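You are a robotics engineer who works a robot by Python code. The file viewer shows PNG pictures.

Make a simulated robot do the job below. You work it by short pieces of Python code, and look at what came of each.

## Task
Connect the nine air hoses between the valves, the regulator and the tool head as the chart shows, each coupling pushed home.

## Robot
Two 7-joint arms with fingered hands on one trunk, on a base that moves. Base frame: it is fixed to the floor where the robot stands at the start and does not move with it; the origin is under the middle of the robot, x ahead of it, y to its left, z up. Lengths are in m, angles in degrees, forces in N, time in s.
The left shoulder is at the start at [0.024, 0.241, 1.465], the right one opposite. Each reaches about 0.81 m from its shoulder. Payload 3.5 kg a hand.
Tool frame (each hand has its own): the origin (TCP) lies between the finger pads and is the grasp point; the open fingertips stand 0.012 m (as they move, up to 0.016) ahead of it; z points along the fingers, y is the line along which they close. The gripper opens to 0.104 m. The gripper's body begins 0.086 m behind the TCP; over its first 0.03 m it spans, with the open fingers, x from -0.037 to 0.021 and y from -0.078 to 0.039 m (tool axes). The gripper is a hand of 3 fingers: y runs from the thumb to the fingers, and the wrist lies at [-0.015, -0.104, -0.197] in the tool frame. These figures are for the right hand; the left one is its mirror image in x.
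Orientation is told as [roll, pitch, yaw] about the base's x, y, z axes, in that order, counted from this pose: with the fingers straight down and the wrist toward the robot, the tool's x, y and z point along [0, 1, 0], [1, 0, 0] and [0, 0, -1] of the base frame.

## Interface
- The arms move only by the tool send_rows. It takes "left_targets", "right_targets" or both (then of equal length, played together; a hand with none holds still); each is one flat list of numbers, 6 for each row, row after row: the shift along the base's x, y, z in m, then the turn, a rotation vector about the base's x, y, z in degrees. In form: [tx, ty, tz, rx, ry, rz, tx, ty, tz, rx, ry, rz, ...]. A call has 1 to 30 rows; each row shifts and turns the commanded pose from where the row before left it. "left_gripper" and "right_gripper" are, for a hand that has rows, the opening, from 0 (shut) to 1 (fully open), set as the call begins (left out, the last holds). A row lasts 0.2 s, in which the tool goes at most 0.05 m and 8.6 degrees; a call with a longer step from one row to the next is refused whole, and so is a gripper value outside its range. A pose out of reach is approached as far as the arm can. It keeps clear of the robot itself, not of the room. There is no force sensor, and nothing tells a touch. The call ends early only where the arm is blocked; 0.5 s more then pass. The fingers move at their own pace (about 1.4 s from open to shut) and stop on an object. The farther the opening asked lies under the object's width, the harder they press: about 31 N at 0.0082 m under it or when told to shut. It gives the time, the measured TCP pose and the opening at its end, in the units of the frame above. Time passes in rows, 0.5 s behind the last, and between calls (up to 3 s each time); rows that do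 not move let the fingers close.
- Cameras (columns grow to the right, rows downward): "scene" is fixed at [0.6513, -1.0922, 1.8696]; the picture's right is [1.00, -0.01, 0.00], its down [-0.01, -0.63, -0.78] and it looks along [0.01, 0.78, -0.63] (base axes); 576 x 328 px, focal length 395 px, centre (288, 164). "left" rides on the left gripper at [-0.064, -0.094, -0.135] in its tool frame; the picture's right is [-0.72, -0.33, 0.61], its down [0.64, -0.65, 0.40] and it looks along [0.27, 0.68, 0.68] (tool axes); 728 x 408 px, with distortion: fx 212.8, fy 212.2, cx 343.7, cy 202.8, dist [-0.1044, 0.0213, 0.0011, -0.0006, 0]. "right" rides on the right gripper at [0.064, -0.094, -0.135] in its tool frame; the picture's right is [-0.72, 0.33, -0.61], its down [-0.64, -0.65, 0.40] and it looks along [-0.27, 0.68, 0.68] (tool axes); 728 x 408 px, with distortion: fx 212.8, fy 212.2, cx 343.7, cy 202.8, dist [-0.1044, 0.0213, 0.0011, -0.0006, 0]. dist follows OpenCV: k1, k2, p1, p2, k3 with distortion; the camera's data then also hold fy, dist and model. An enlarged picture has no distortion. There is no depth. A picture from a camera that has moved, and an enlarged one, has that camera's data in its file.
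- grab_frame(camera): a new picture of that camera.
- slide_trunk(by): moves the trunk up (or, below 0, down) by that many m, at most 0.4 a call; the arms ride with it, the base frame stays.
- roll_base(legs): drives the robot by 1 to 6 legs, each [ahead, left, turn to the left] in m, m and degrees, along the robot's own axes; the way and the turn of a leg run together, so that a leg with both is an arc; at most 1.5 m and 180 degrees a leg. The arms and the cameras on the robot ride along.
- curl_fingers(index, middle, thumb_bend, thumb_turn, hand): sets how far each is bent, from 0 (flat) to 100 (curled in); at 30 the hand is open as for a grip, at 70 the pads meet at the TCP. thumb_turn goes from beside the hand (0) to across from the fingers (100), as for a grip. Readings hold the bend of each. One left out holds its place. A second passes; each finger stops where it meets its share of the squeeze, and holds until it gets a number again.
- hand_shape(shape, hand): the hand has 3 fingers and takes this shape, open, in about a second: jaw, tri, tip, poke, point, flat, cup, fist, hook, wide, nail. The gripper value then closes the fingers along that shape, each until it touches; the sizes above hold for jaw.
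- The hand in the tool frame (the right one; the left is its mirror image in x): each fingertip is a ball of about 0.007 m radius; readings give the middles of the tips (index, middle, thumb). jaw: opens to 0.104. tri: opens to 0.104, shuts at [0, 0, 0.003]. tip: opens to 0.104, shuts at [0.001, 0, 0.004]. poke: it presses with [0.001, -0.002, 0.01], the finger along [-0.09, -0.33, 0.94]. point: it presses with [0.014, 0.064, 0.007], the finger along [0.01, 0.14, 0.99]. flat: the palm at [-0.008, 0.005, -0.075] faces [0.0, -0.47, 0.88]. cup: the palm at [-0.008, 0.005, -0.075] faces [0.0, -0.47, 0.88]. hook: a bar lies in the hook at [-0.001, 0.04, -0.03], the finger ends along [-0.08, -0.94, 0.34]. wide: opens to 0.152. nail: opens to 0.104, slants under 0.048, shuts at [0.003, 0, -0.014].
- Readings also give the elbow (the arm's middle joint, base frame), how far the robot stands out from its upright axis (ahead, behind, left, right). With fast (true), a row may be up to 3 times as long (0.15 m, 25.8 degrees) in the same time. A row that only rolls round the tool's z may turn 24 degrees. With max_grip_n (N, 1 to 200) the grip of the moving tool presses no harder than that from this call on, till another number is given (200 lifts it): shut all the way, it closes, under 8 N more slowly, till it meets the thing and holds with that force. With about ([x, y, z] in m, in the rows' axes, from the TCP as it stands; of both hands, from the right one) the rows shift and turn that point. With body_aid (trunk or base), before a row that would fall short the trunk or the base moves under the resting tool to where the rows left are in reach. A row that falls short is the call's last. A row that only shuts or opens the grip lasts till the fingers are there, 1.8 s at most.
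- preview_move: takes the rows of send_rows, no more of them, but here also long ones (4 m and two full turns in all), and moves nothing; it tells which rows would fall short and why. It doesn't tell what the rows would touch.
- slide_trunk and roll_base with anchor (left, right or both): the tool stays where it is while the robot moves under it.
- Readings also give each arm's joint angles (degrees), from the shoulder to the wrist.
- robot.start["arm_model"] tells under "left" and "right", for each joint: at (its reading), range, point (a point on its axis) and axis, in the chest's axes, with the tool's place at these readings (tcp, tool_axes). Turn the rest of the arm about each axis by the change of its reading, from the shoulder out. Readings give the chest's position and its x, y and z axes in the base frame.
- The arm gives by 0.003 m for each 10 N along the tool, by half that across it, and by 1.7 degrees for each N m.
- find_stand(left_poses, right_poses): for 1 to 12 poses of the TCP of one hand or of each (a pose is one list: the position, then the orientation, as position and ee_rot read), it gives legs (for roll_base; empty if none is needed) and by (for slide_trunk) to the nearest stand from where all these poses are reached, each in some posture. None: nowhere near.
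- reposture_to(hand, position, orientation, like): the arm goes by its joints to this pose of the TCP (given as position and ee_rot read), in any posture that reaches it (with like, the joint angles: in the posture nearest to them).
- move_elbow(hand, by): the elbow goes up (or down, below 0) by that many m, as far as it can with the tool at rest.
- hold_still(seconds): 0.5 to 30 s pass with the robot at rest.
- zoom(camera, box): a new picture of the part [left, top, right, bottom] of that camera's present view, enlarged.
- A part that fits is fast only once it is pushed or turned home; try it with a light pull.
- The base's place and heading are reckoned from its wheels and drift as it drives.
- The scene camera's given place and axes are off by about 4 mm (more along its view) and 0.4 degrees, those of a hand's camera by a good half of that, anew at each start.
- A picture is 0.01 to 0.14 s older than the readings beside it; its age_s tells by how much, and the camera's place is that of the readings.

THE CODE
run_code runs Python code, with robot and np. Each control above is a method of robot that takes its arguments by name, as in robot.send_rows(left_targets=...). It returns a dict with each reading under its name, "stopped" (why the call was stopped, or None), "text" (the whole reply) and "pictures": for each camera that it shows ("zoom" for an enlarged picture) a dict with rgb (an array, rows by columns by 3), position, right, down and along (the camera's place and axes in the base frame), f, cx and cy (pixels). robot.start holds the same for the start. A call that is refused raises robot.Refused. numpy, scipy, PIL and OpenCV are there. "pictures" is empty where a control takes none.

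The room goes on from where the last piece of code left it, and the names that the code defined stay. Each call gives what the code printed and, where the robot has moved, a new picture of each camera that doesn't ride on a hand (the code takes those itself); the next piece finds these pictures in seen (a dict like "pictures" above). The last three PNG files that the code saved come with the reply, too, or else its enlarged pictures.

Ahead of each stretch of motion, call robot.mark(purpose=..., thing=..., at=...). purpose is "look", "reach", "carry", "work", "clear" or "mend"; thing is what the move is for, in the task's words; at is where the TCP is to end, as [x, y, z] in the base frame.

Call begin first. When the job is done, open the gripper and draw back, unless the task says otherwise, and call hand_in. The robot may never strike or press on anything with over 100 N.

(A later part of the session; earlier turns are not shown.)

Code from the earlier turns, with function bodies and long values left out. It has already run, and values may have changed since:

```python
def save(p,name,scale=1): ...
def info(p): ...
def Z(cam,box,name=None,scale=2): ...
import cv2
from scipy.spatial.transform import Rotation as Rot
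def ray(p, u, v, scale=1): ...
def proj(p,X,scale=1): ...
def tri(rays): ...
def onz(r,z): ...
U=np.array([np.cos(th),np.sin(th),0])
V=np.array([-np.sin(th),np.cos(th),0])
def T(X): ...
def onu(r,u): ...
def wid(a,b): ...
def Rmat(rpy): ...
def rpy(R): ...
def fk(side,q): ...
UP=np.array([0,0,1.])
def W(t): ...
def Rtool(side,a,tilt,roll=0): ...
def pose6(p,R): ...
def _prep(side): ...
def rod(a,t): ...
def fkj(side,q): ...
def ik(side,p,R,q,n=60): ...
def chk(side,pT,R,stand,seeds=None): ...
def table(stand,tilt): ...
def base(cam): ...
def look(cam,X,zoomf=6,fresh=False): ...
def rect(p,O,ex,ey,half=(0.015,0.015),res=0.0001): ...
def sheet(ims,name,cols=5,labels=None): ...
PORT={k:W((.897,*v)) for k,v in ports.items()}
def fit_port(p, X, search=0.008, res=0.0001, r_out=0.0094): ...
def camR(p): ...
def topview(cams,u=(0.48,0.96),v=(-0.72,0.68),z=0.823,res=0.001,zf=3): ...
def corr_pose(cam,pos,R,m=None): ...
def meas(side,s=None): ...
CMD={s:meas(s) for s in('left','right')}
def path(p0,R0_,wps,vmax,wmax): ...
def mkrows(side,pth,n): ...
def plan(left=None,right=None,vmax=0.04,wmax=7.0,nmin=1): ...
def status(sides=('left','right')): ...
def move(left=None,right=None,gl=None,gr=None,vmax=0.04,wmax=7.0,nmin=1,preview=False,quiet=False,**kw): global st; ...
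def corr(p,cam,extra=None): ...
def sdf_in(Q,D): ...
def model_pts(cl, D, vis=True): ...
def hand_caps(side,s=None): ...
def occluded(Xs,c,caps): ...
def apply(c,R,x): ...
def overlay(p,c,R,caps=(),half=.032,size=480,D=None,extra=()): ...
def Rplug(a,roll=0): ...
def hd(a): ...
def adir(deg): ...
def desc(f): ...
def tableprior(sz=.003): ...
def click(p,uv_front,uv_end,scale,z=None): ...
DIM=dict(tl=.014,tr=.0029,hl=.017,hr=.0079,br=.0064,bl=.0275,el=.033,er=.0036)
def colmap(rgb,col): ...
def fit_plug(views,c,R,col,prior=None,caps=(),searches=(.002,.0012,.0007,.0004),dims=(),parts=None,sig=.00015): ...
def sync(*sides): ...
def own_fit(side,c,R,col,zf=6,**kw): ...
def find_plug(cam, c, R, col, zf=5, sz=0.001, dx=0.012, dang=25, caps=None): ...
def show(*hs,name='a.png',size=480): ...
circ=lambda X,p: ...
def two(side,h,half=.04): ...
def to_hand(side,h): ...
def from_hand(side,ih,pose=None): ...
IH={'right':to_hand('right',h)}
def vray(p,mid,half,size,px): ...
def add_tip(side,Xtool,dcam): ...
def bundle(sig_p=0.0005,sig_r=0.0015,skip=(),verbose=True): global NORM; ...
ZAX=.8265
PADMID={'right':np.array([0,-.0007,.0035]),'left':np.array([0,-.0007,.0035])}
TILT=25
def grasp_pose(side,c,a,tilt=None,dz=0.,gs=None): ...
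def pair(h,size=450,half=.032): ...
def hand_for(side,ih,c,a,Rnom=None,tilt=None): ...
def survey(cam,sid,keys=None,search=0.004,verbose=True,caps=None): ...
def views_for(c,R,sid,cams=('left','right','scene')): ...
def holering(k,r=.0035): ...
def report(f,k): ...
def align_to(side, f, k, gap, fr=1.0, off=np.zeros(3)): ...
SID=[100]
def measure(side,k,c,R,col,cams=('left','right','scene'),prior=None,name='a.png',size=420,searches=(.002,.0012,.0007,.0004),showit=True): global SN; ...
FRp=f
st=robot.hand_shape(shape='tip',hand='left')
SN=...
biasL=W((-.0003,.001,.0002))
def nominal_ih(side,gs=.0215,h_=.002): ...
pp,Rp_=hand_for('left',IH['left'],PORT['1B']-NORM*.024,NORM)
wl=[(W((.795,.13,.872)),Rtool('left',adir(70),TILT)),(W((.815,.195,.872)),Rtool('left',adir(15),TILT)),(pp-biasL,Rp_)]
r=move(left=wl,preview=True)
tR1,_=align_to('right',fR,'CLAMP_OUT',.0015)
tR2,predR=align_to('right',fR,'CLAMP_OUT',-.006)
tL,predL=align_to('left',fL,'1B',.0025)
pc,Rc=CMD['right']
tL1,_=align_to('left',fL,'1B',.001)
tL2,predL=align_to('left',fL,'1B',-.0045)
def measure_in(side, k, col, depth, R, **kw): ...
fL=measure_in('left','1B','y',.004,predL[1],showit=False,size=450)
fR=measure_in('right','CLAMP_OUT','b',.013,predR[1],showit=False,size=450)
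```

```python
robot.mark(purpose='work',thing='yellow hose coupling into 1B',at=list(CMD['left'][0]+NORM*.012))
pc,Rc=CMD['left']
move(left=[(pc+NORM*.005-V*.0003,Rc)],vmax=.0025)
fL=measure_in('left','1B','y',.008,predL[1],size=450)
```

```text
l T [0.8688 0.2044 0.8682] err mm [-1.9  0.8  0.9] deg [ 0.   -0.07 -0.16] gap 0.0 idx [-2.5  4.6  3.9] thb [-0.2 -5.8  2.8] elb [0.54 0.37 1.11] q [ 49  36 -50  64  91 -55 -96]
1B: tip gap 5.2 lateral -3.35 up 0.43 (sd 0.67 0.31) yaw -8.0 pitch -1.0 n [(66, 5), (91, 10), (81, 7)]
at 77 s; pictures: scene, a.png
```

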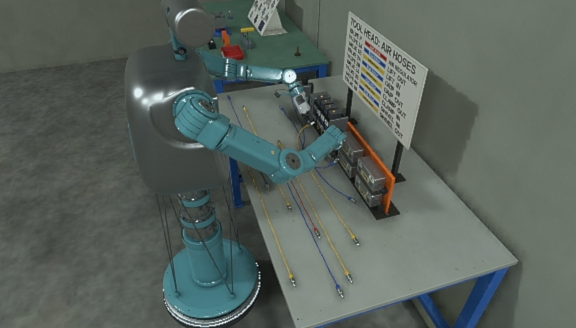

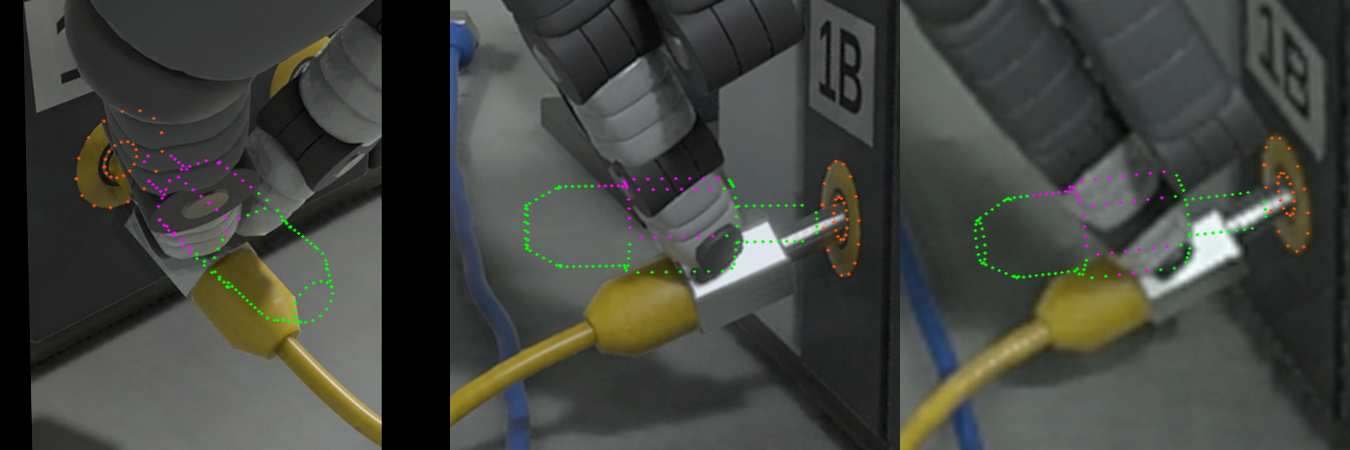

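```python
def boot_score(vs,c,R,col,caps):
    sc=0
    S_=np.array([-.019,-.022,-.025,-.028,-.031]); rr=np.interp(S_,[-DIM['el'],-DIM['bl']],[DIM['er'],DIM['br']])
    for p in vs:
        if '_n'+col not in p:
            cm=cv2.GaussianBlur(colmap(p['rgb'],col),(0,0),1.); p['_n'+col]=np.clip(cm/max(.6*np.percentile(cm,99.8),.2),0,1)
        a=R[:,0]; w=np.cross(a,c-p['position']); w/=np.linalg.norm(w); ax=c+S_[:,None]*a
        X=np.vstack([ax+w*(rr*.8)[:,None],ax-w*(rr*.8)[:,None],ax,ax+w*(rr+.0014)[:,None],ax-w*(rr+.0014)[:,None],c+np.array([[-.035],[-.036]])*a+w*.0045,c+np.array([[-.035],[-.036]])*a-w*.0045,c+np.array([[-.011],[-.009]])*a])
        sg=np.r_[np.ones(15),-np.ones(16)]
        uv=proj(p,X).astype(np.float32); val=cv2.remap(p['_n'+col],uv[None,:,0],uv[None,:,1],1)[0]
        sc+=(val*sg).sum()
    return sc
def find_hanging(k,col,cams=('left','right','scene')):
    vs=views_for(PORT[k]-NORM*.012-UP*.008,Rplug(NORM),None,cams); best=None
    for pit in range(0,56,3):
        for yaw in range(-24,25,4):
            for d in(-.002,0,.002,.004):
                a=adir(hd(NORM)+yaw)*np.cos(np.radians(pit))+UP*np.sin(np.radians(pit)); R=Rplug(a); c=PORT[k]+a*(d-DIM['tl'])
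                s=boot_score(vs,c,R,col,None)
                if best is None or s>best[0]: best=(s,c,R,pit,yaw,d)
    print(best[0],best[3:]); return best[1],best[2]
fL=measure('left','1B',*find_hanging('1B','y'),'y',showit=False,size=450)
fR=measure('right','CLAMP_OUT',*find_hanging('CLAMP_OUT','b'),'b',showit=False,size=450)
print(desc(fL));print(desc(fR))
sheet(fL['ims']+fR['ims'],'a.png',3)
```

```text
38.18235018569976 (21, 0, 0.002)
1B: tip gap -2.3 lateral 0.19 up 0.17 (sd 0.13 0.08) yaw 1.4 pitch 20.0 n [(79, 46), (109, 58), (102, 55)]
41.0766276846407 (33, 4, 0.002)
CLAMP_OUT: tip gap -1.5 lateral -0.56 up 0.80 (sd 0.14 0.08) yaw 1.5 pitch 33.9 n [(113, 81), (89, 63), (91, 40)]
c [0.8865 0.2063 0.8544] head 1.1 pitch 20.0 roll -3.8 n [(79, 46), (109, 58), (102, 55)] sd [0.05 0.08 0.05]
c [ 0.8856 -0.0815  0.8517] head 1.2 pitch 33.9 roll -0.4 n [(113, 81), (89, 63), (91, 40)] sd [0.05 0.09 0.05]
at 77 s; pictures: a.png
```

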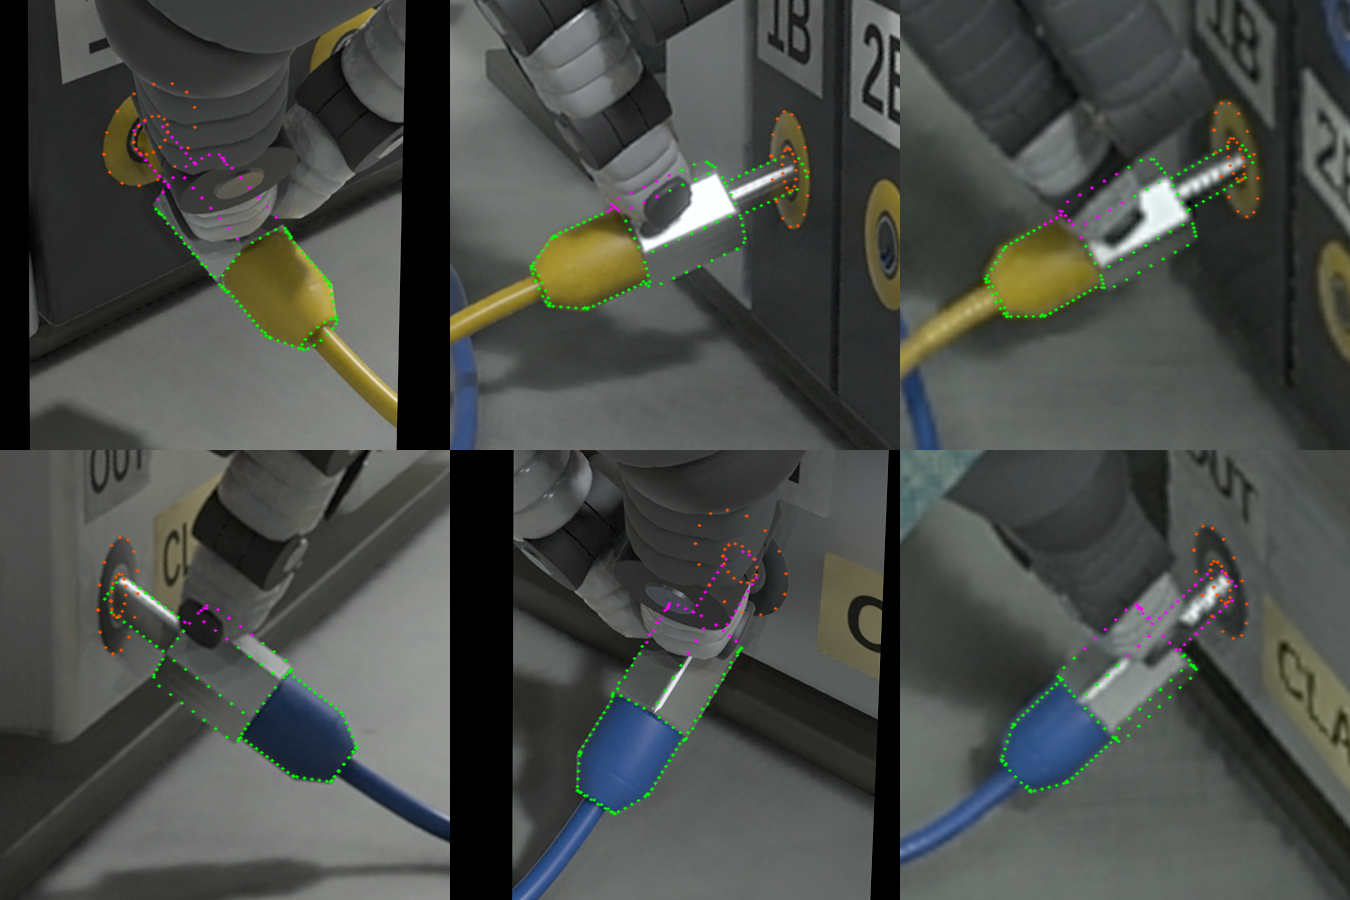

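```python
def pinch_pose(side,f,tilt_rel,gs=.0215,h_=0.,roll=0):
    a=f['R'][:,0]; Rp=Rplug(a); R=Rtool(side,a,tilt_rel,roll); g=f['c']-a*gs+Rp[:,2]*h_
    return g-R@PADMID[side],R
PADMID={'right':np.array([0,-.0005,.0038]),'left':np.array([-.0005,-.0008,.0038])}
def tips_in(side,f):
    pp,RR=meas(side); ft=np.array(st[side+'_fingertips']); return [(Rplug(f['R'][:,0]).T@(pp+RR@t-f['c'])*1000).round(1) for t in ft[[0,2]]]
biasL=W((-.0017,.0008,.0005))
pg,Rg=pinch_pose('left',fL,45,h_=-.0005)
pc,Rc=CMD['left']
robot.mark(purpose='mend',thing='yellow hose coupling at 1B',at=list(pg))
move(left=[(pc-NORM*.004+UP*.001,Rc)],gl=0.26,max_grip_n=200,nmin=3)
fL=measure('left','1B',*find_hanging('1B','y'),'y',size=450); print(tips_in('left',fL))
```

```text
l T [0.8639 0.2038 0.8667] err mm [-2.8  0.2 -1.6] deg [ 0.   -0.07 -0.16] gap 0.0252 idx [-0.4 21.   4.1] thb [ -0.5 -21.3   3.2] elb [0.54 0.38 1.1 ] q [ 49  37 -50  66  91 -54 -95]
3.2187823342974298 (33, 0, -0.002)
1B: tip gap 6.7 lateral 0.65 up -2.08 (sd 0.25 0.21) yaw -4.8 pitch 37.0 n [(84, 6), (109, 13), (90, 17)]
[array([ -1.3, -26.4,  18.9]), array([-3.5, 15.8, 21.5])]
at 78 s; pictures: scene, a.png
```

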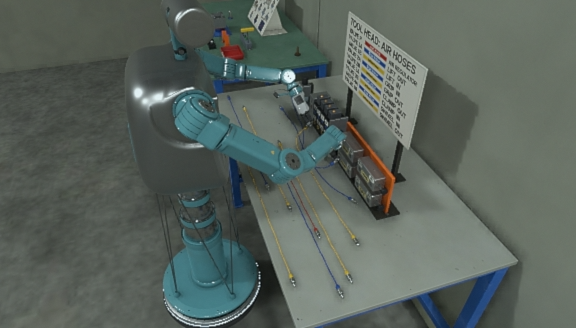

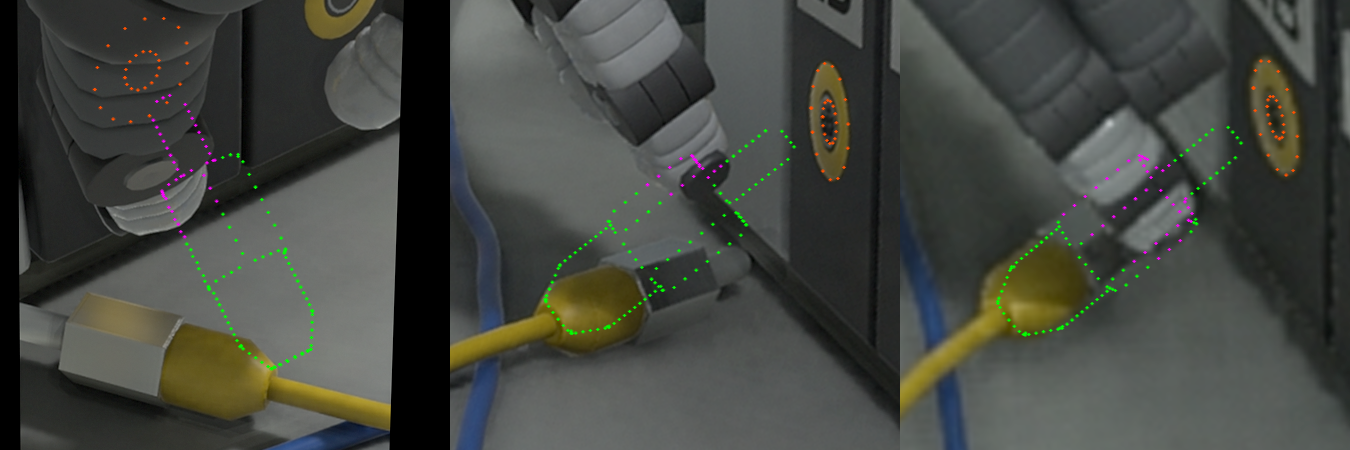

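```python
def find_table(cams,c0,col,dx=.02,heads=range(0,360,10),zf=4,sid=None):
    vs=[corr(p,cam) for cam in cams for p in [look(cam,c0,zf)] if p is not None]
    best=None
    def trial(mid,hh):
        R=Rplug(adir(hh)); c=mid+R[:,0]*.023; return boot_score(vs,c,R,col,None),mid,hh,c,R
    mid0=np.array([c0[0],c0[1],ZAX]); g_=np.arange(-dx,dx+1e-6,.004)
    # boot centre first, heading after
    boot_score(vs,mid0,np.eye(3),col,None); sc=[]
    G=np.array([mid0+a*U+b*V for a in np.arange(-dx,dx+1e-6,.001) for b in np.arange(-dx,dx+1e-6,.001)]); tot=np.zeros(len(G))
    for p in vs:
        for e in [np.zeros(3)]+[.0042*(np.cos(t)*p['right']+np.sin(t)*p['down']) for t in np.arange(0,6.28,.785)]:
            uv=proj(p,G+e).astype(np.float32); tot+=cv2.remap(p['_n'+col],uv[None,:,0],uv[None,:,1],1)[0]
    mid=G[tot>=tot.max()*.97].mean(0)
    best=max((trial(mid+a*U+b*V,hh) for hh in heads for a in(-.0015,0,.0015) for b in(-.0015,0,.0015)),key=lambda t:t[0])
    best=max((trial(best[1]+a*U+b*V,best[2]+dh) for dh in range(-8,9,2) for a in(-.001,0,.001) for b in(-.001,0,.001)),key=lambda t:t[0])
    caps=hand_caps('left')+hand_caps('right')
    f=fit_plug(vs,best[3],best[4],col,tableprior(.0004),caps=caps); f['vs']=vs; f['caps']=caps; f['p']=vs[0]; print('coarse %.1f'%best[0],desc(f)); return f
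def showv(f,name='a.png',size=420,half=.036): sheet([overlay(q,f['c'],f['R'],f.get('caps',()),size=size,half=half) for q in f['vs']],name)
g=find_table(('left','right','scene'),W((.85,.225,ZAX)),'y',heads=range(10,90,8)); showv(g)
sheet(topview(['left','right'],u=(.62,.92),v=(-.5,.6),res=.0008,zf=3),'b.png',1)
```

```text
coarse 34.4 c [0.8812 0.2317 0.8259] head 31.8 pitch 0.4 roll 0.8 n [(120, 88), (112, 40), (76, 11)] sd [0.07 0.07 0.08]
at 78 s; pictures: a.png, b.png
```

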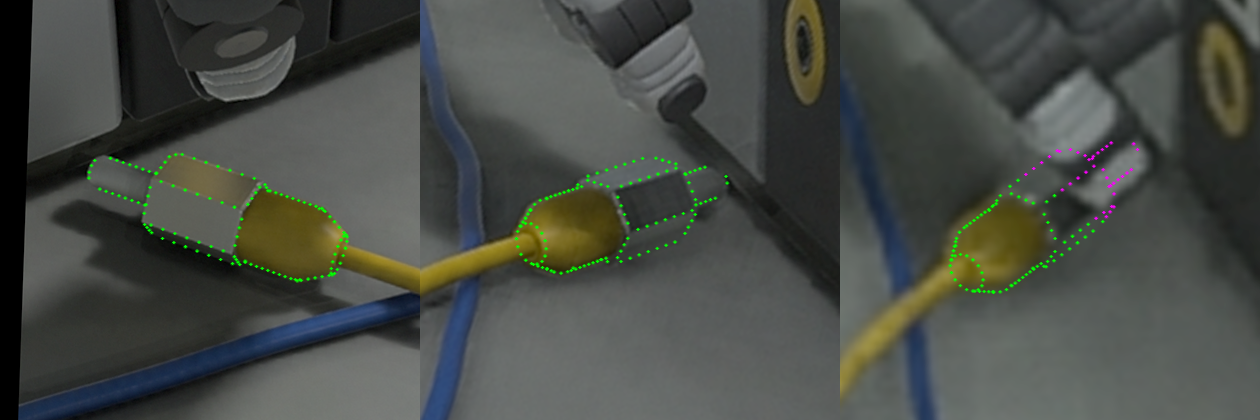

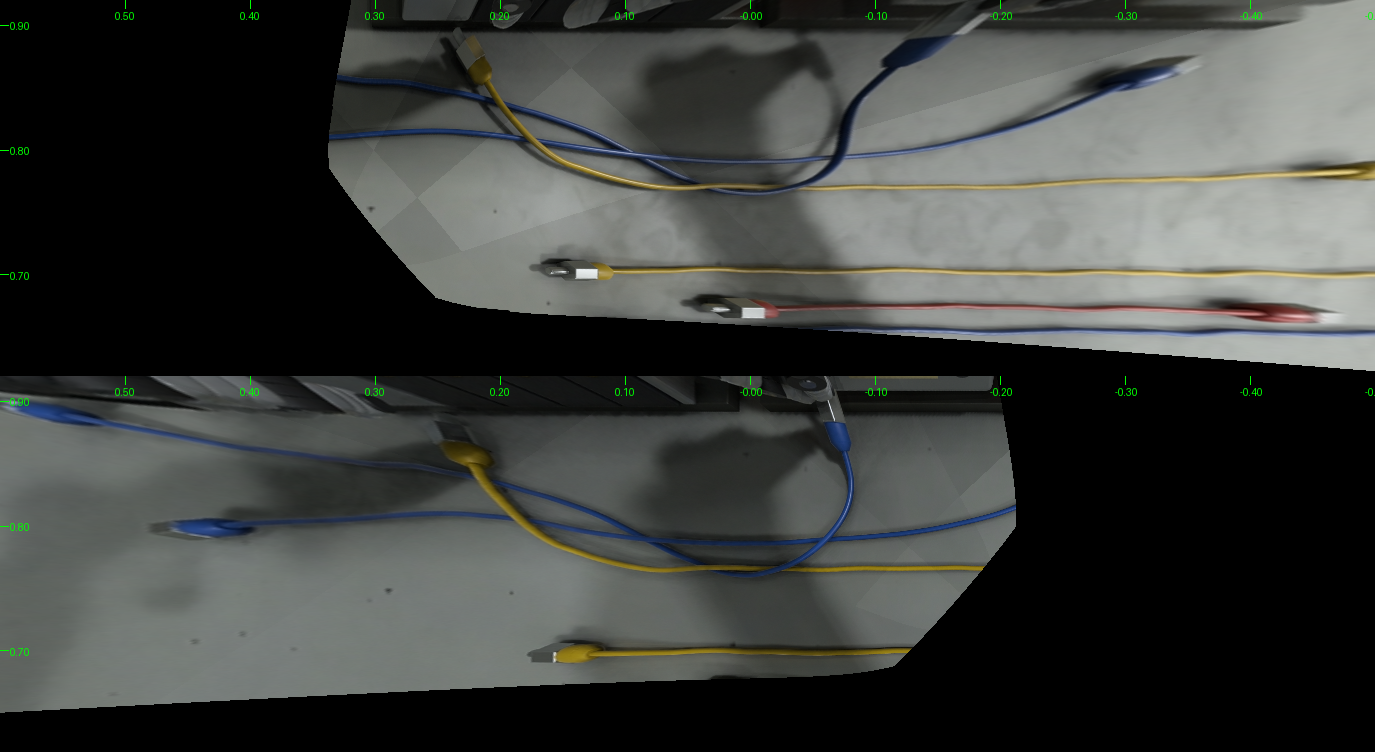

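```python
ZAX=.8260
biasL=W((-.0022,.0006,-.0003))
pg,Rg=grasp_pose('left',g['c'],g['R'][:,0],tilt=21,dz=-.0015,gs=.025)
pc,Rc=CMD['left']
robot.mark(purpose='mend',thing='yellow hose coupling',at=list(pg))
move(left=[(pg-biasL+UP*.022-U*.004,Rg),(pg-biasL,Rg)],gl=0.22,vmax=.008,wmax=6)
def table_fit(side,f,col,cams=('left','right','scene'),prior=None,reg=True,searches=(.002,.0012,.0007,.0004)):
    global SN
    SID[0]+=1; sid='m%d'%SID[0]
    if reg:
        for cam in cams:
            if cam!='scene': survey(cam,sid,verbose=False)
        SN=bundle(verbose=False)
    vs=views_for(f['c'],f['R'],sid,cams); caps=hand_caps('right')+hand_caps('left')
    h=fit_plug(vs,f['c'],f['R'],col,prior,caps=caps,searches=searches); h['vs']=vs;h['caps']=caps;h['p']=vs[0]
    print(desc(h),tips_in(side,h)); return h
h=table_fit('left',g,'y',prior=tableprior(.0005)); showv(h,size=500,half=.03)
```

```text
l T [0.8607 0.2177 0.8322] err mm [-1.1  0.9  0.7] deg [ 0.14 -0.03  0.02] gap 0.0243 idx [-0.1 17.8  3.7] thb [  0.1 -19.7   3.5] elb [0.51 0.38 1.09] q [ 42  39 -54  77  59 -38 -40]
c [0.8807 0.2325 0.8256] head 31.5 pitch 0.0 roll -0.4 n [(53, 31), (52, 31), (52, 17)] sd [0.16 0.13 0.16] [array([-23.5, -19.9,   3.1]), array([-23.6,  17.6,   3.4])]
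at 81 s; pictures: scene, a.png
```

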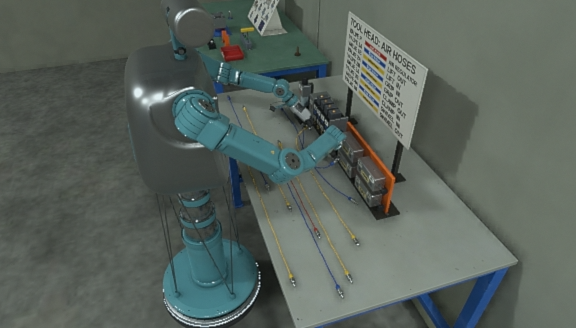

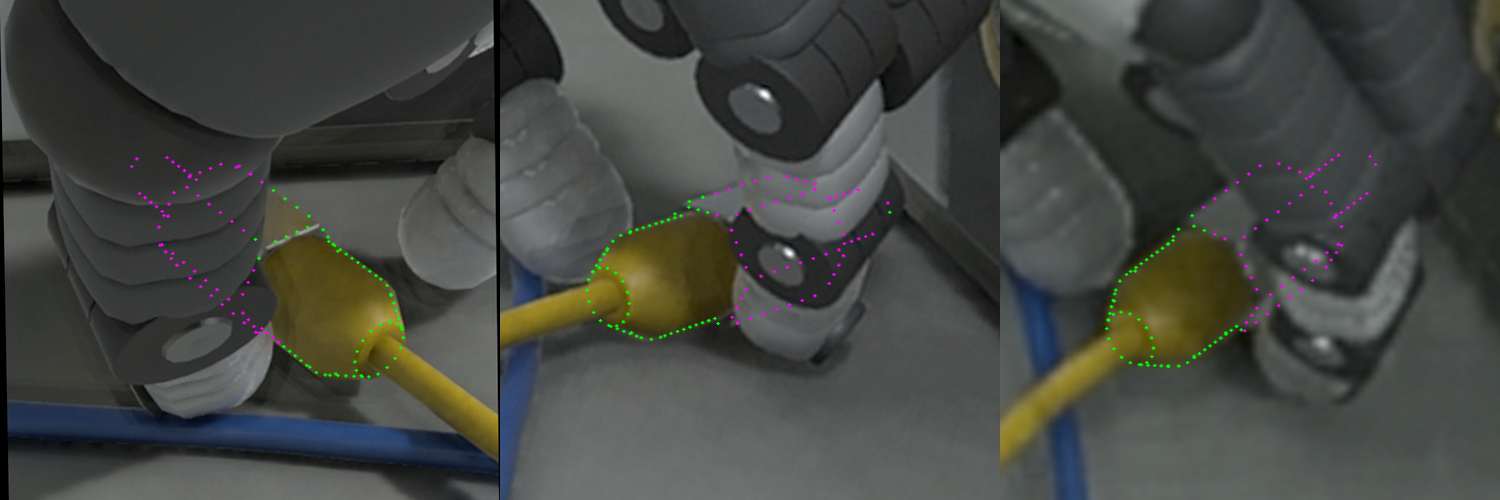

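```python
pc,Rc=CMD['left']; a=h['R'][:,0]; Lt=np.cross(UP,a)
Rn=Rot.from_rotvec(a*np.radians(1.5)).as_matrix()@Rc
move(left=[(pc-a*.0012+Lt*.001-UP*.0008,Rn)],gl=0.0,max_grip_n=8,nmin=5)
h=table_fit('left',h,'y',prior=tableprior(.0005)); showv(h,size=500,half=.03); print(st['left_bend'])
```

```text
l T [0.8582 0.2165 0.8323] err mm [-2.  -0.5  1.6] deg [-0.32 -0.43  0.01] gap 0.0089 idx [-0.5 11.3  4.2] thb [ -0.5 -12.4   3. ] elb [0.51 0.38 1.09] q [ 43  39 -54  77  57 -39 -39]
c [0.8805 0.2303 0.8257] head 31.7 pitch -0.0 roll -1.7 n [(37, 23), (57, 32), (37, 12)] sd [0.11 0.11 0.12] [array([-25.1, -11.3,   2.3]), array([-25.6,  12.4,   3.9])]
[66.0, 95.0, 67.0, 100.0]
at 82 s; pictures: scene, a.png
```

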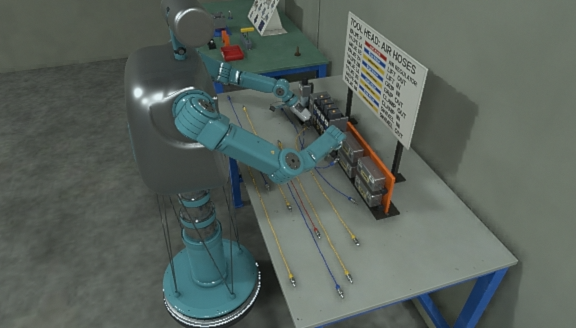

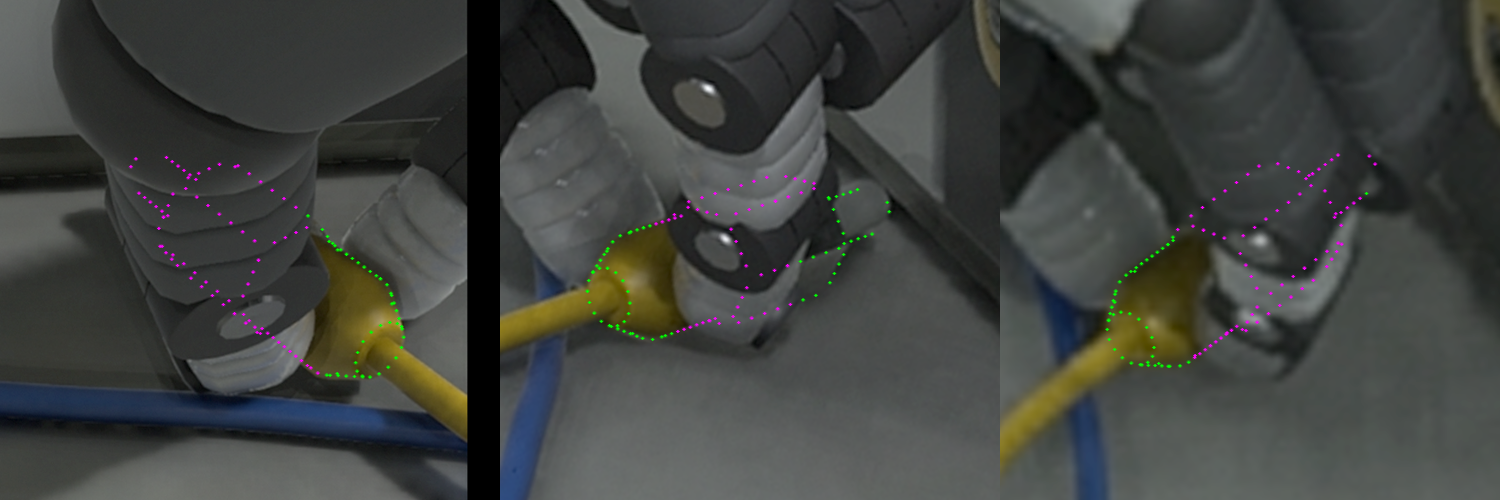

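```python
pc,Rc=CMD['left']
move(left=[(pc-Lt*.002+UP*.001,Rc),(pc-Lt*.005+UP*.001,Rc),(pc-Lt*.005-UP*.0015,Rc)],vmax=.003)
g2=dict(h); g2['c']=h['c']-Lt*.0045
h=table_fit('left',g2,'y',prior=tableprior(.0005)); i1=[overlay(q,h['c'],h['R'],h['caps'],size=450,half=.03) for q in h['vs']]
ih=to_hand('left',h); pc,Rc=CMD['left']
move(left=[(pc+UP*.009-U*.002,Rc)],vmax=.005)
c,R=from_hand('left',ih); h=table_fit('left',dict(c=c,R=R),'y'); i2=[overlay(q,h['c'],h['R'],h['caps'],size=450,half=.03) for q in h['vs']]
sheet(i1+i2,'a.png',3)
```

```text
l T [0.8612 0.2145 0.8322] err mm [-1.7  1.8  3. ] deg [-0.29 -0.29  0.01] gap 0.0085 idx [-0.6  9.4  4.1] thb [ -0.5 -12.4   3. ] elb [0.51 0.38 1.09] q [ 43  38 -54  76  57 -39 -39]
c [0.882  0.2281 0.826 ] head 31.3 pitch 0.7 roll -0.5 n [(37, 23), (60, 38), (37, 14)] sd [0.12 0.11 0.11] [array([-23.8, -10.1,   2.3]), array([-24.3,  11.7,   3.8])]
l T [0.8593 0.2142 0.8396] err mm [-1.6  1.4  1.4] deg [-0.17 -0.1  -0.08] gap 0.0089 idx [-0.6 11.6  4. ] thb [ -0.5 -12.4   3. ] elb [0.51 0.38 1.09] q [ 43  39 -54  78  56 -40 -38]
c [0.8815 0.2266 0.8309] head 32.6 pitch 0.3 roll -17.1 n [(40, 29), (63, 32), (42, 23)] sd [0.11 0.11 0.13] [array([-24.7, -10. ,   4.6]), array([-24.6,  14. ,   6.1])]
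at 84 s; pictures: scene, a.png
```

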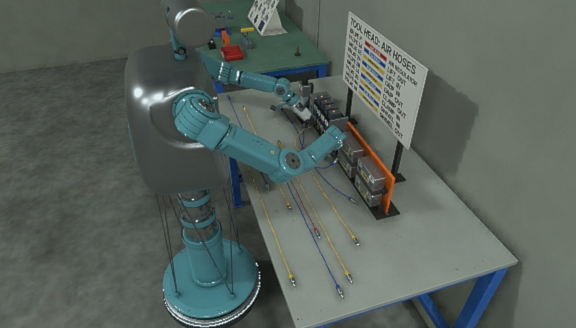

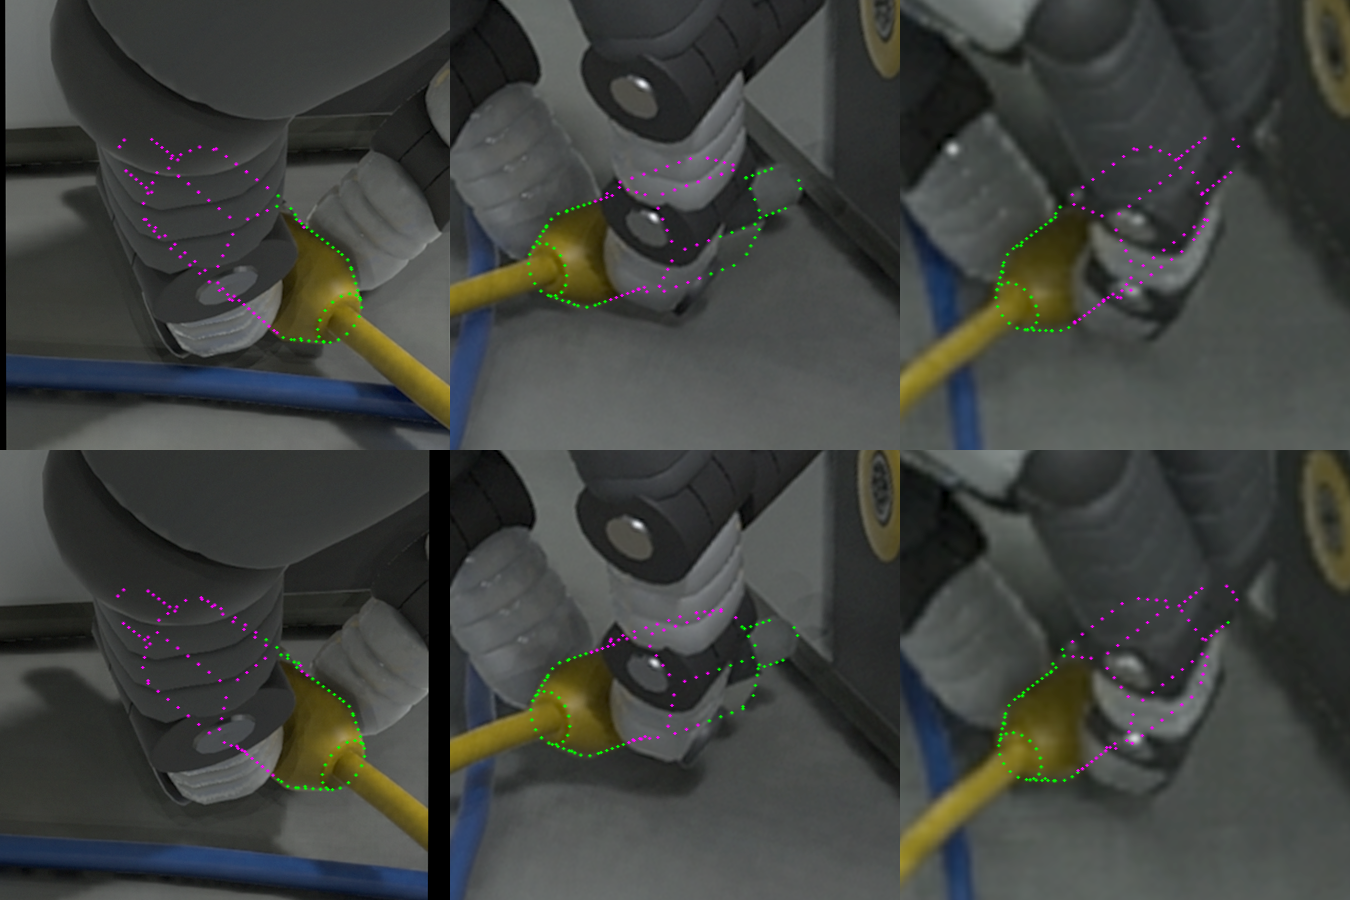

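```python
pO=look('left',h['c']-h['R'][:,0]*.02,6); mid=h['c']-h['R'][:,0]*.012
def snap(cam,mid,half=.025,size=330):
    base(cam); p=corr(look(cam,mid,6),cam); al=mid-p['position']; al/=np.linalg.norm(al); rt=np.cross(al,UP); rt/=np.linalg.norm(rt)
    im=rect(p,mid,rt,np.cross(al,rt),(half,half),2*half/(size-1))[:size,:size]; return (255*(im/255.)**.7).astype(np.uint8)
ims=[];ims2=[]
pc,Rc=CMD['left']; ims.append(snap('left',mid)); ims2.append(snap('right',mid))
for F in (11,14,18,24):
    move(left=[(pc,Rc)],max_grip_n=F,nmin=2)
    ims.append(snap('left',mid)); ims2.append(snap('right',mid))
    ft=np.array(st['left_fingertips'])
    if np.linalg.norm(ft[0]-ft[2])<.016: print('slipped at',F); break
sheet(ims+ims2,'a.png',len(ims))
```

```text
l T [0.8592 0.2143 0.8396] err mm [-1.7  1.5  1.4] deg [-0.17 -0.1  -0.08] gap 0.006 idx [-1.5 11.2  5.8] thb [ -0.5 -12.4   3. ] elb [0.51 0.38 1.09] q [ 43  39 -54  78  56 -40 -38]
l T [0.8592 0.2142 0.8396] err mm [-1.7  1.4  1.4] deg [-0.17 -0.1  -0.08] gap 0.0068 idx [-0.5 10.9  4.4] thb [ -0.5 -12.4   3. ] elb [0.51 0.38 1.09] q [ 43  39 -54  78  56 -40 -38]
l T [0.8592 0.2142 0.8396] err mm [-1.7  1.4  1.4] deg [-0.17 -0.1  -0.08] gap 0.0066 idx [-0.5 10.9  4.4] thb [ -0.8 -10.9   2.1] elb [0.51 0.38 1.09] q [ 43  39 -54  78  56 -40 -38]
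l T [0.8592 0.2142 0.8396] err mm [-1.7  1.4  1.4] deg [-0.17 -0.1  -0.08] gap 0.0074 idx [-0.9 10.2  3.6] thb [  0.  -11.1   3.6] elb [0.51 0.38 1.09] q [ 43  39 -54  78  56 -40 -38]
at 87 s; pictures: scene, a.png
```

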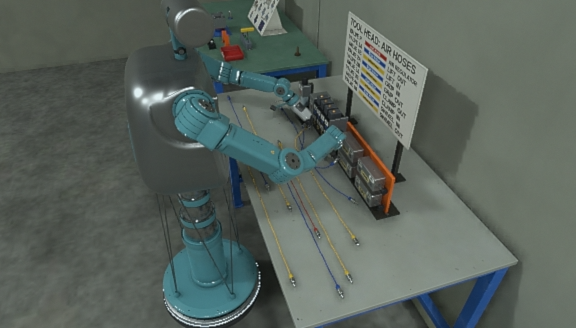

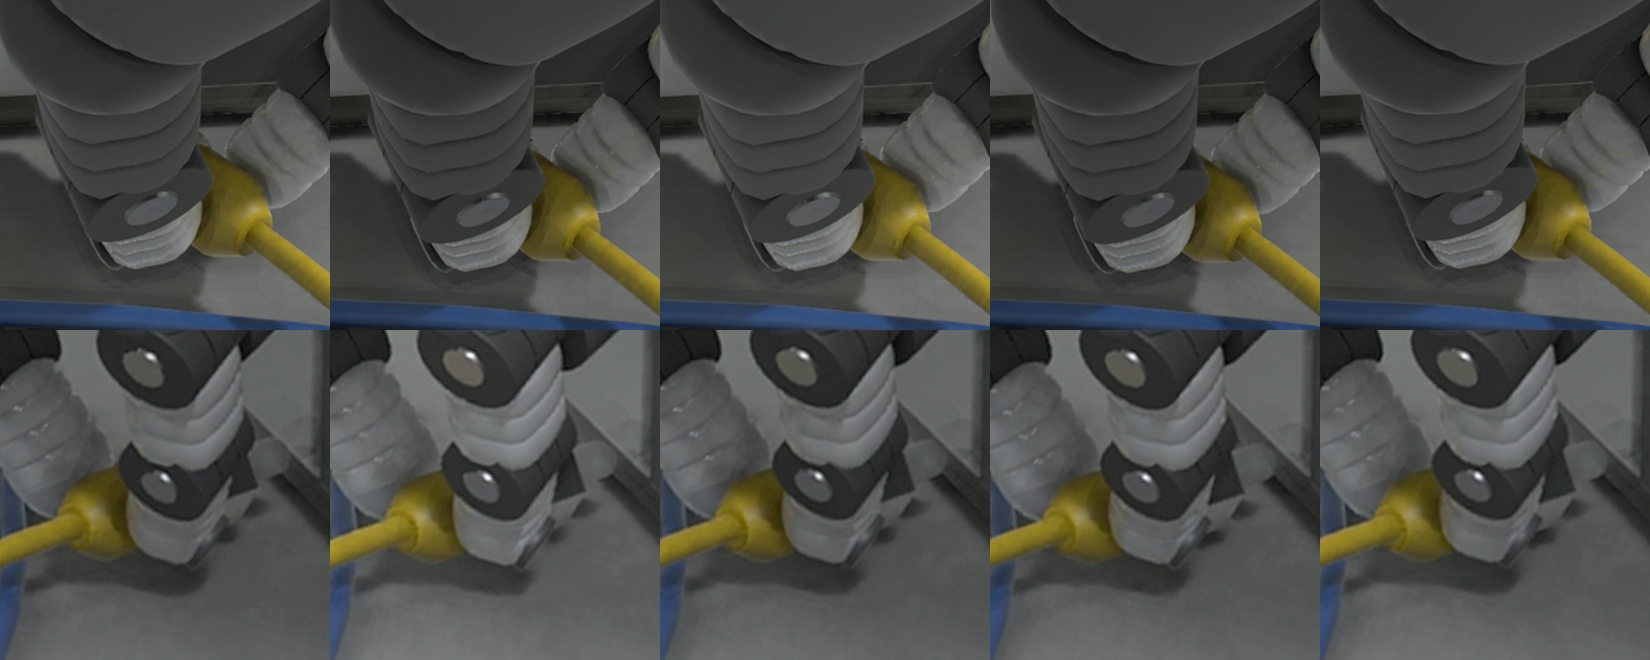

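```python
TILT=21
IH['left']=nominal_ih('left',gs=.025,h_=.0035)
biasL=W((-.0017,.001,.0005))
pp,Rp_=hand_for('left',IH['left'],PORT['1B']-NORM*.019,NORM)
pc,Rc=CMD['left']
robot.mark(purpose='carry',thing='yellow hose coupling to valve 1B',at=list(pp))
move(left=[(pc+UP*.014-U*.009,Rc),(pp-biasL-NORM*.002,Rp_),(pp-biasL,Rp_)],vmax=.02,wmax=6)
def search_held(side,k,col,c,R,cams=('left','right','scene'),span=.004):
    vs=views_for(c,R,None,cams); best=None
    boot_score(vs,c,R,col,None)
    g_=np.arange(-span,span+1e-6,.001)
    for a in g_:
        for b in g_:
            for d in g_:
                cc=c+a*U+b*V+d*UP; s=boot_score(vs[:2],cc,R,col,None)-.02*(a*a+b*b+d*d)*1e6
                if best is None or s>best[0]: best=(s,cc)
    return best[1],R
fL=measure('left','1B',*from_hand('left',IH['left']),'y',size=480,searches=(.003,.002,.0012,.0007,.0004)); print(tips_in('left',fL))
```

```text
l T [0.8524 0.2058 0.8663] err mm [-1.8  0.7  0.4] deg [-0.  -0.2  0. ] gap 0.0071 idx [-0.8 10.9  4.2] thb [  0.  -11.1   3.6] elb [0.53 0.38 1.11] q [ 49  38 -52  68  92 -55 -91]
1B: tip gap 5.7 lateral 1.68 up -0.14 (sd 0.28 0.12) yaw 2.9 pitch 0.4 n [(37, 21), (77, 40), (59, 43)]
[array([-25.2, -11.6,   3.3]), array([-23.5,  10.3,   4.2])]
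at 88 s; pictures: scene, a.png
```

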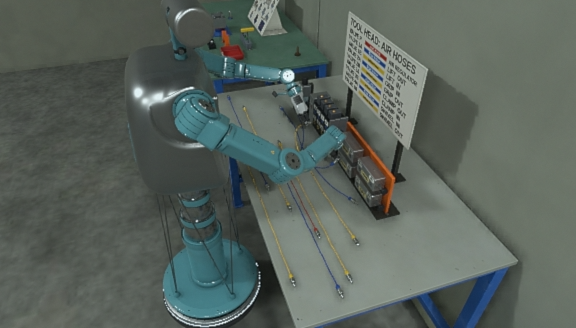

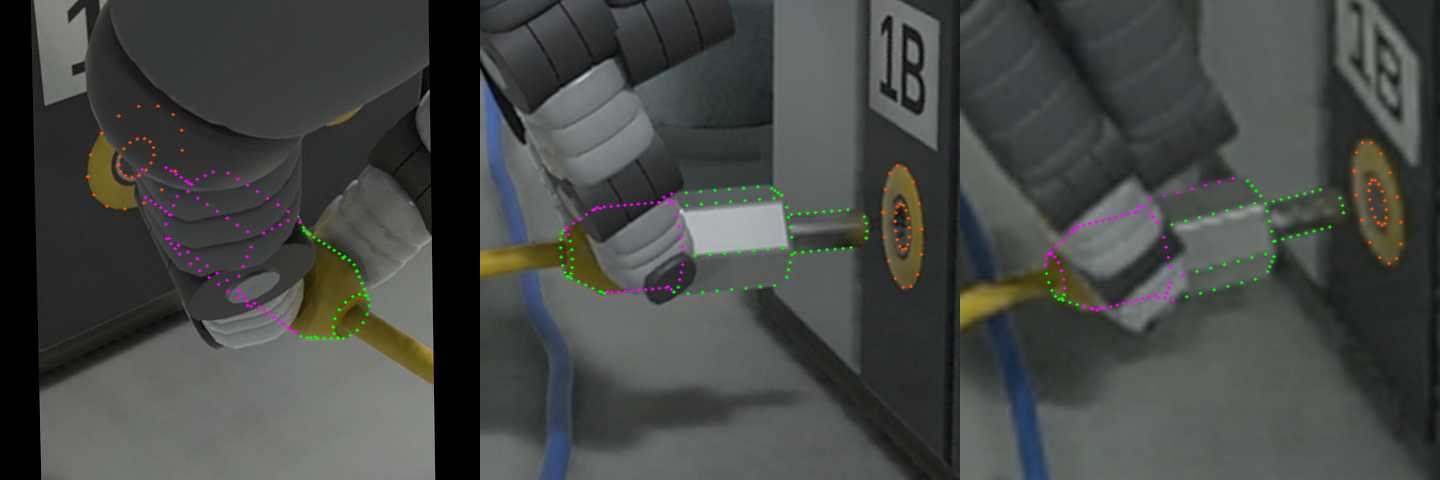

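```python
robot.mark(purpose='work',thing='yellow hose coupling into 1B',at=list(CMD['left'][0]+NORM*.02))
tL1,_=align_to('left',fL,'1B',.0015,off=V*.0003); tL2,predL=align_to('left',fL,'1B',-.004,off=V*.0003)
move(left=[tL1,tL2],vmax=.003,wmax=2)
fL=measure_in('left','1B','y',.0035,predL[1],showit=False,size=400); ims=list(fL['ims']); print(tips_in('left',fL))
pc,Rc=CMD['left']
move(left=[(pc+NORM*.0025,Rc)],vmax=.0015)
fL=measure_in('left','1B','y',.006,predL[1],showit=False,size=400); ims+=fL['ims']; print(tips_in('left',fL))
sheet(ims,'a.png',3)
```

```text
l T [0.8602 0.206  0.8662] err mm [-3.5  0.5 -0. ] deg [ 0.01  0.03 -0.17] gap 0.0071 idx [-0.8 10.9  4.2] thb [ -1.4 -11.3   2.7] elb [0.54 0.37 1.11] q [ 52  36 -52  61  94 -59 -97]
1B: tip gap -2.3 lateral 0.16 up -0.13 (sd 0.38 0.14) yaw 0.2 pitch 1.5 n [(32, 22), (83, 39), (60, 30)]
[array([-25.3, -11.7,   4. ]), array([-25.1,  10.6,   5.2])]
l T [0.8642 0.2062 0.8668] err mm [-2.   0.7  0.6] deg [ 0.1  -0.18 -0.07] gap 0.0068 idx [-3.9  3.   1.8] thb [ 0.5 -4.   1.4] elb [0.55 0.36 1.12] q [ 52  35 -52  60  94 -60 -98]
1B: tip gap 5.7 lateral 2.85 up -0.42 (sd 0.47 0.27) yaw 14.4 pitch 3.5 n [(48, 1), (101, 12), (95, 28)]
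[array([-16.8,   1.6,   6.9]), array([-10.9,   7. ,   8.5])]
at 90 s; pictures: scene, a.png
```

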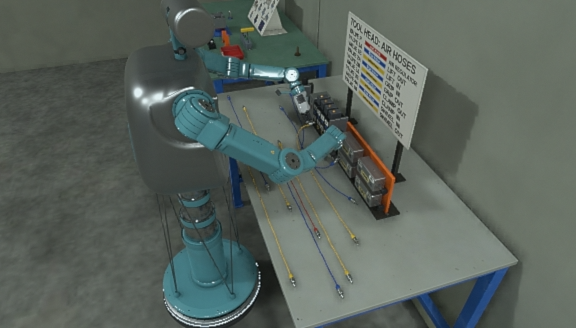

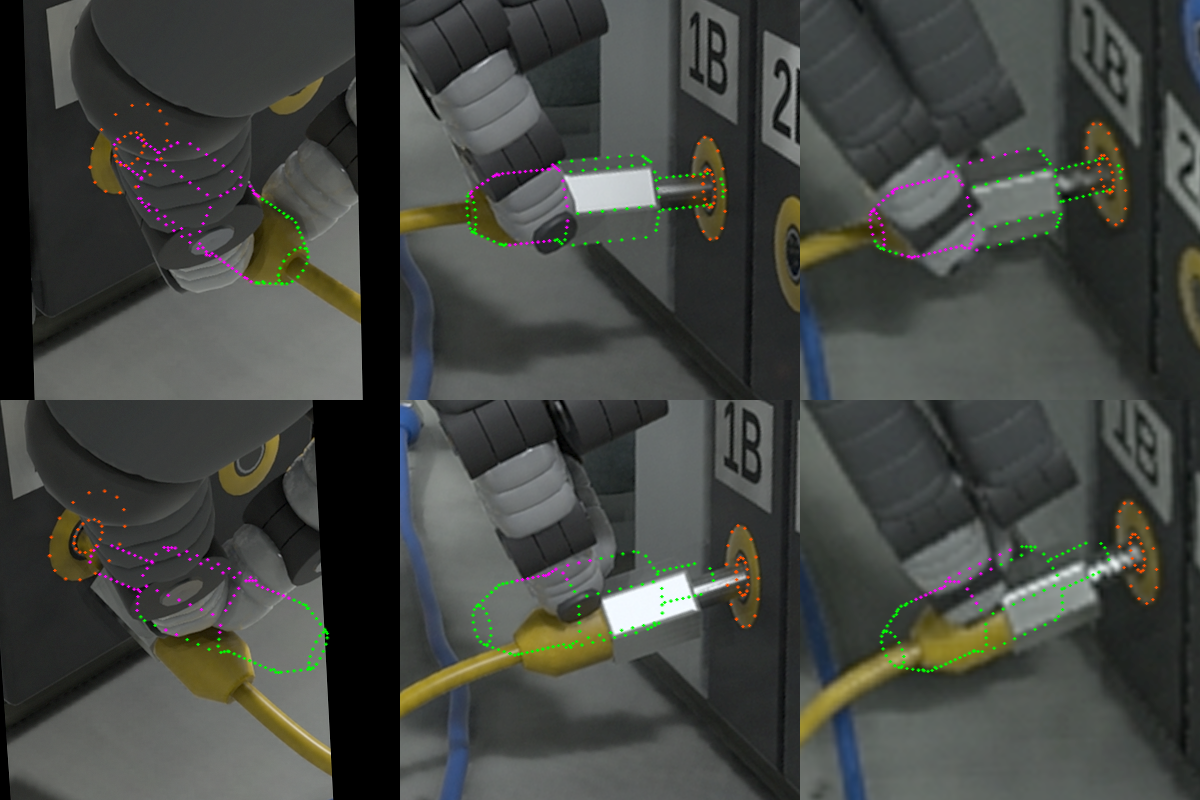

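```python
pc,Rc=CMD['left']
robot.mark(purpose='mend',thing='yellow hose coupling',at=list(pc-NORM*.012))
move(left=[(pc-NORM*.012-UP*.004,Rc)],gl=0.22,max_grip_n=200,nmin=4)
g=find_table(('left','right','scene'),W((.86,.22,ZAX)),'y',heads=range(0,90,8),dx=.025); showv(g)
sheet(topview(['left','right'],u=(.68,.92),v=(.05,.45),res=.0005,zf=3),'b.png',2)
```

```text
l T [0.8528 0.2068 0.8615] err mm [-1.4  1.2 -0.7] deg [ 0.2  -0.18 -0.07] gap 0.0235 idx [-0.2 18.7  4.2] thb [  0.5 -19.9   2.8] elb [0.54 0.37 1.11] q [ 50  37 -52  64  93 -58 -96]
coarse 5.8 c [0.8451 0.2566 0.8257] head 78.4 pitch 2.0 roll -0.9 n [(127, 14), (98, 20), (109, 13)] sd [0.14 0.2  0.18]
at 91 s; pictures: scene, a.png, b.png
```

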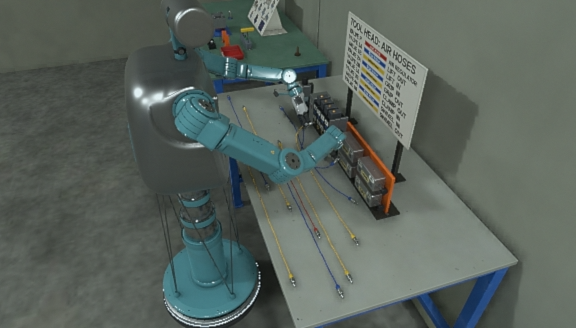

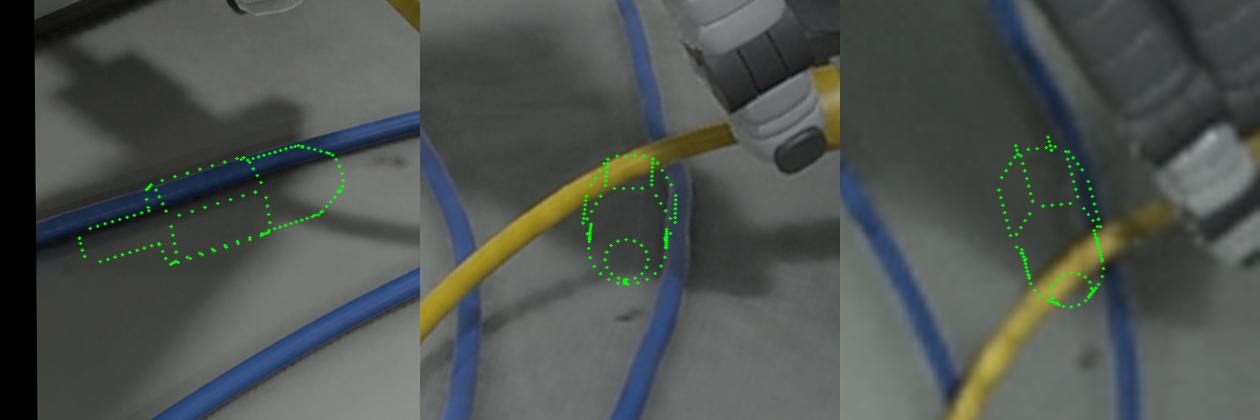

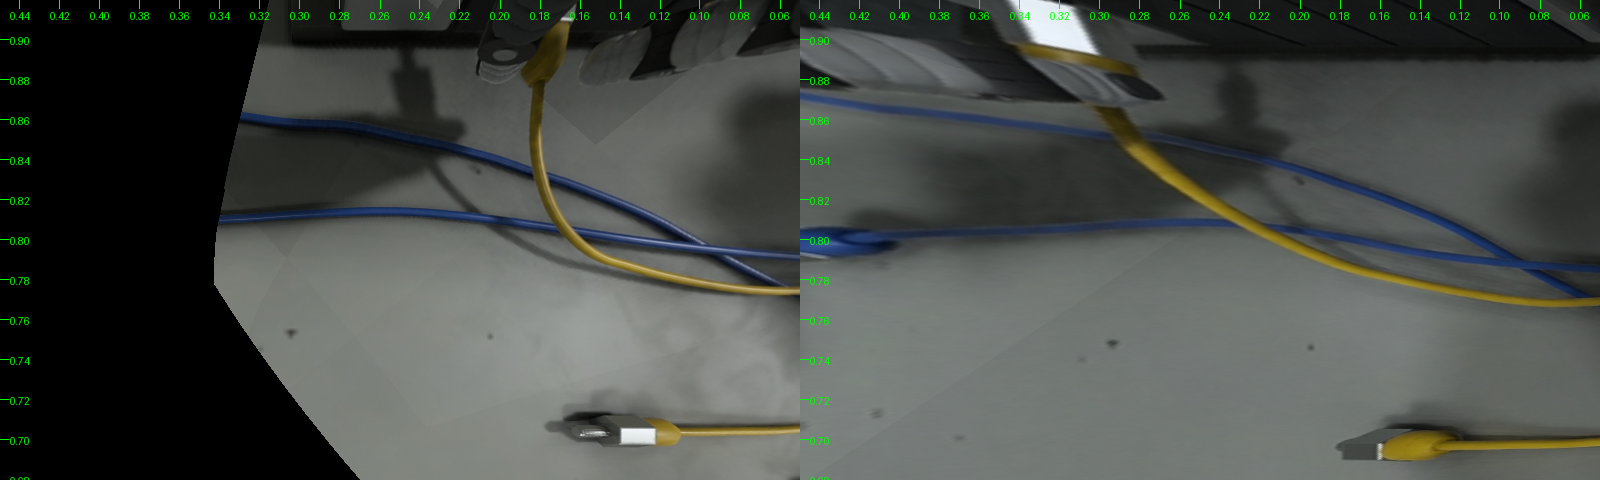

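```python
fL=measure('left','1B',*find_hanging('1B','y'),'y',size=480); print(desc(fL),tips_in('left',fL))
```

```text
18.54810219468709 (12, 0, 0.004)
1B: tip gap -2.5 lateral -0.84 up 0.15 (sd 0.28 0.13) yaw 0.0 pitch 11.1 n [(41, 24), (90, 47), (82, 30)]
c [0.8861 0.2057 0.8566] head -0.3 pitch 11.1 roll 0.8 n [(41, 24), (90, 47), (82, 30)] sd [0.07 0.18 0.08] [array([-32.3, -17.8,   7.1]), array([-29.8,  20.7,   8.4])]
at 91 s; pictures: a.png
```

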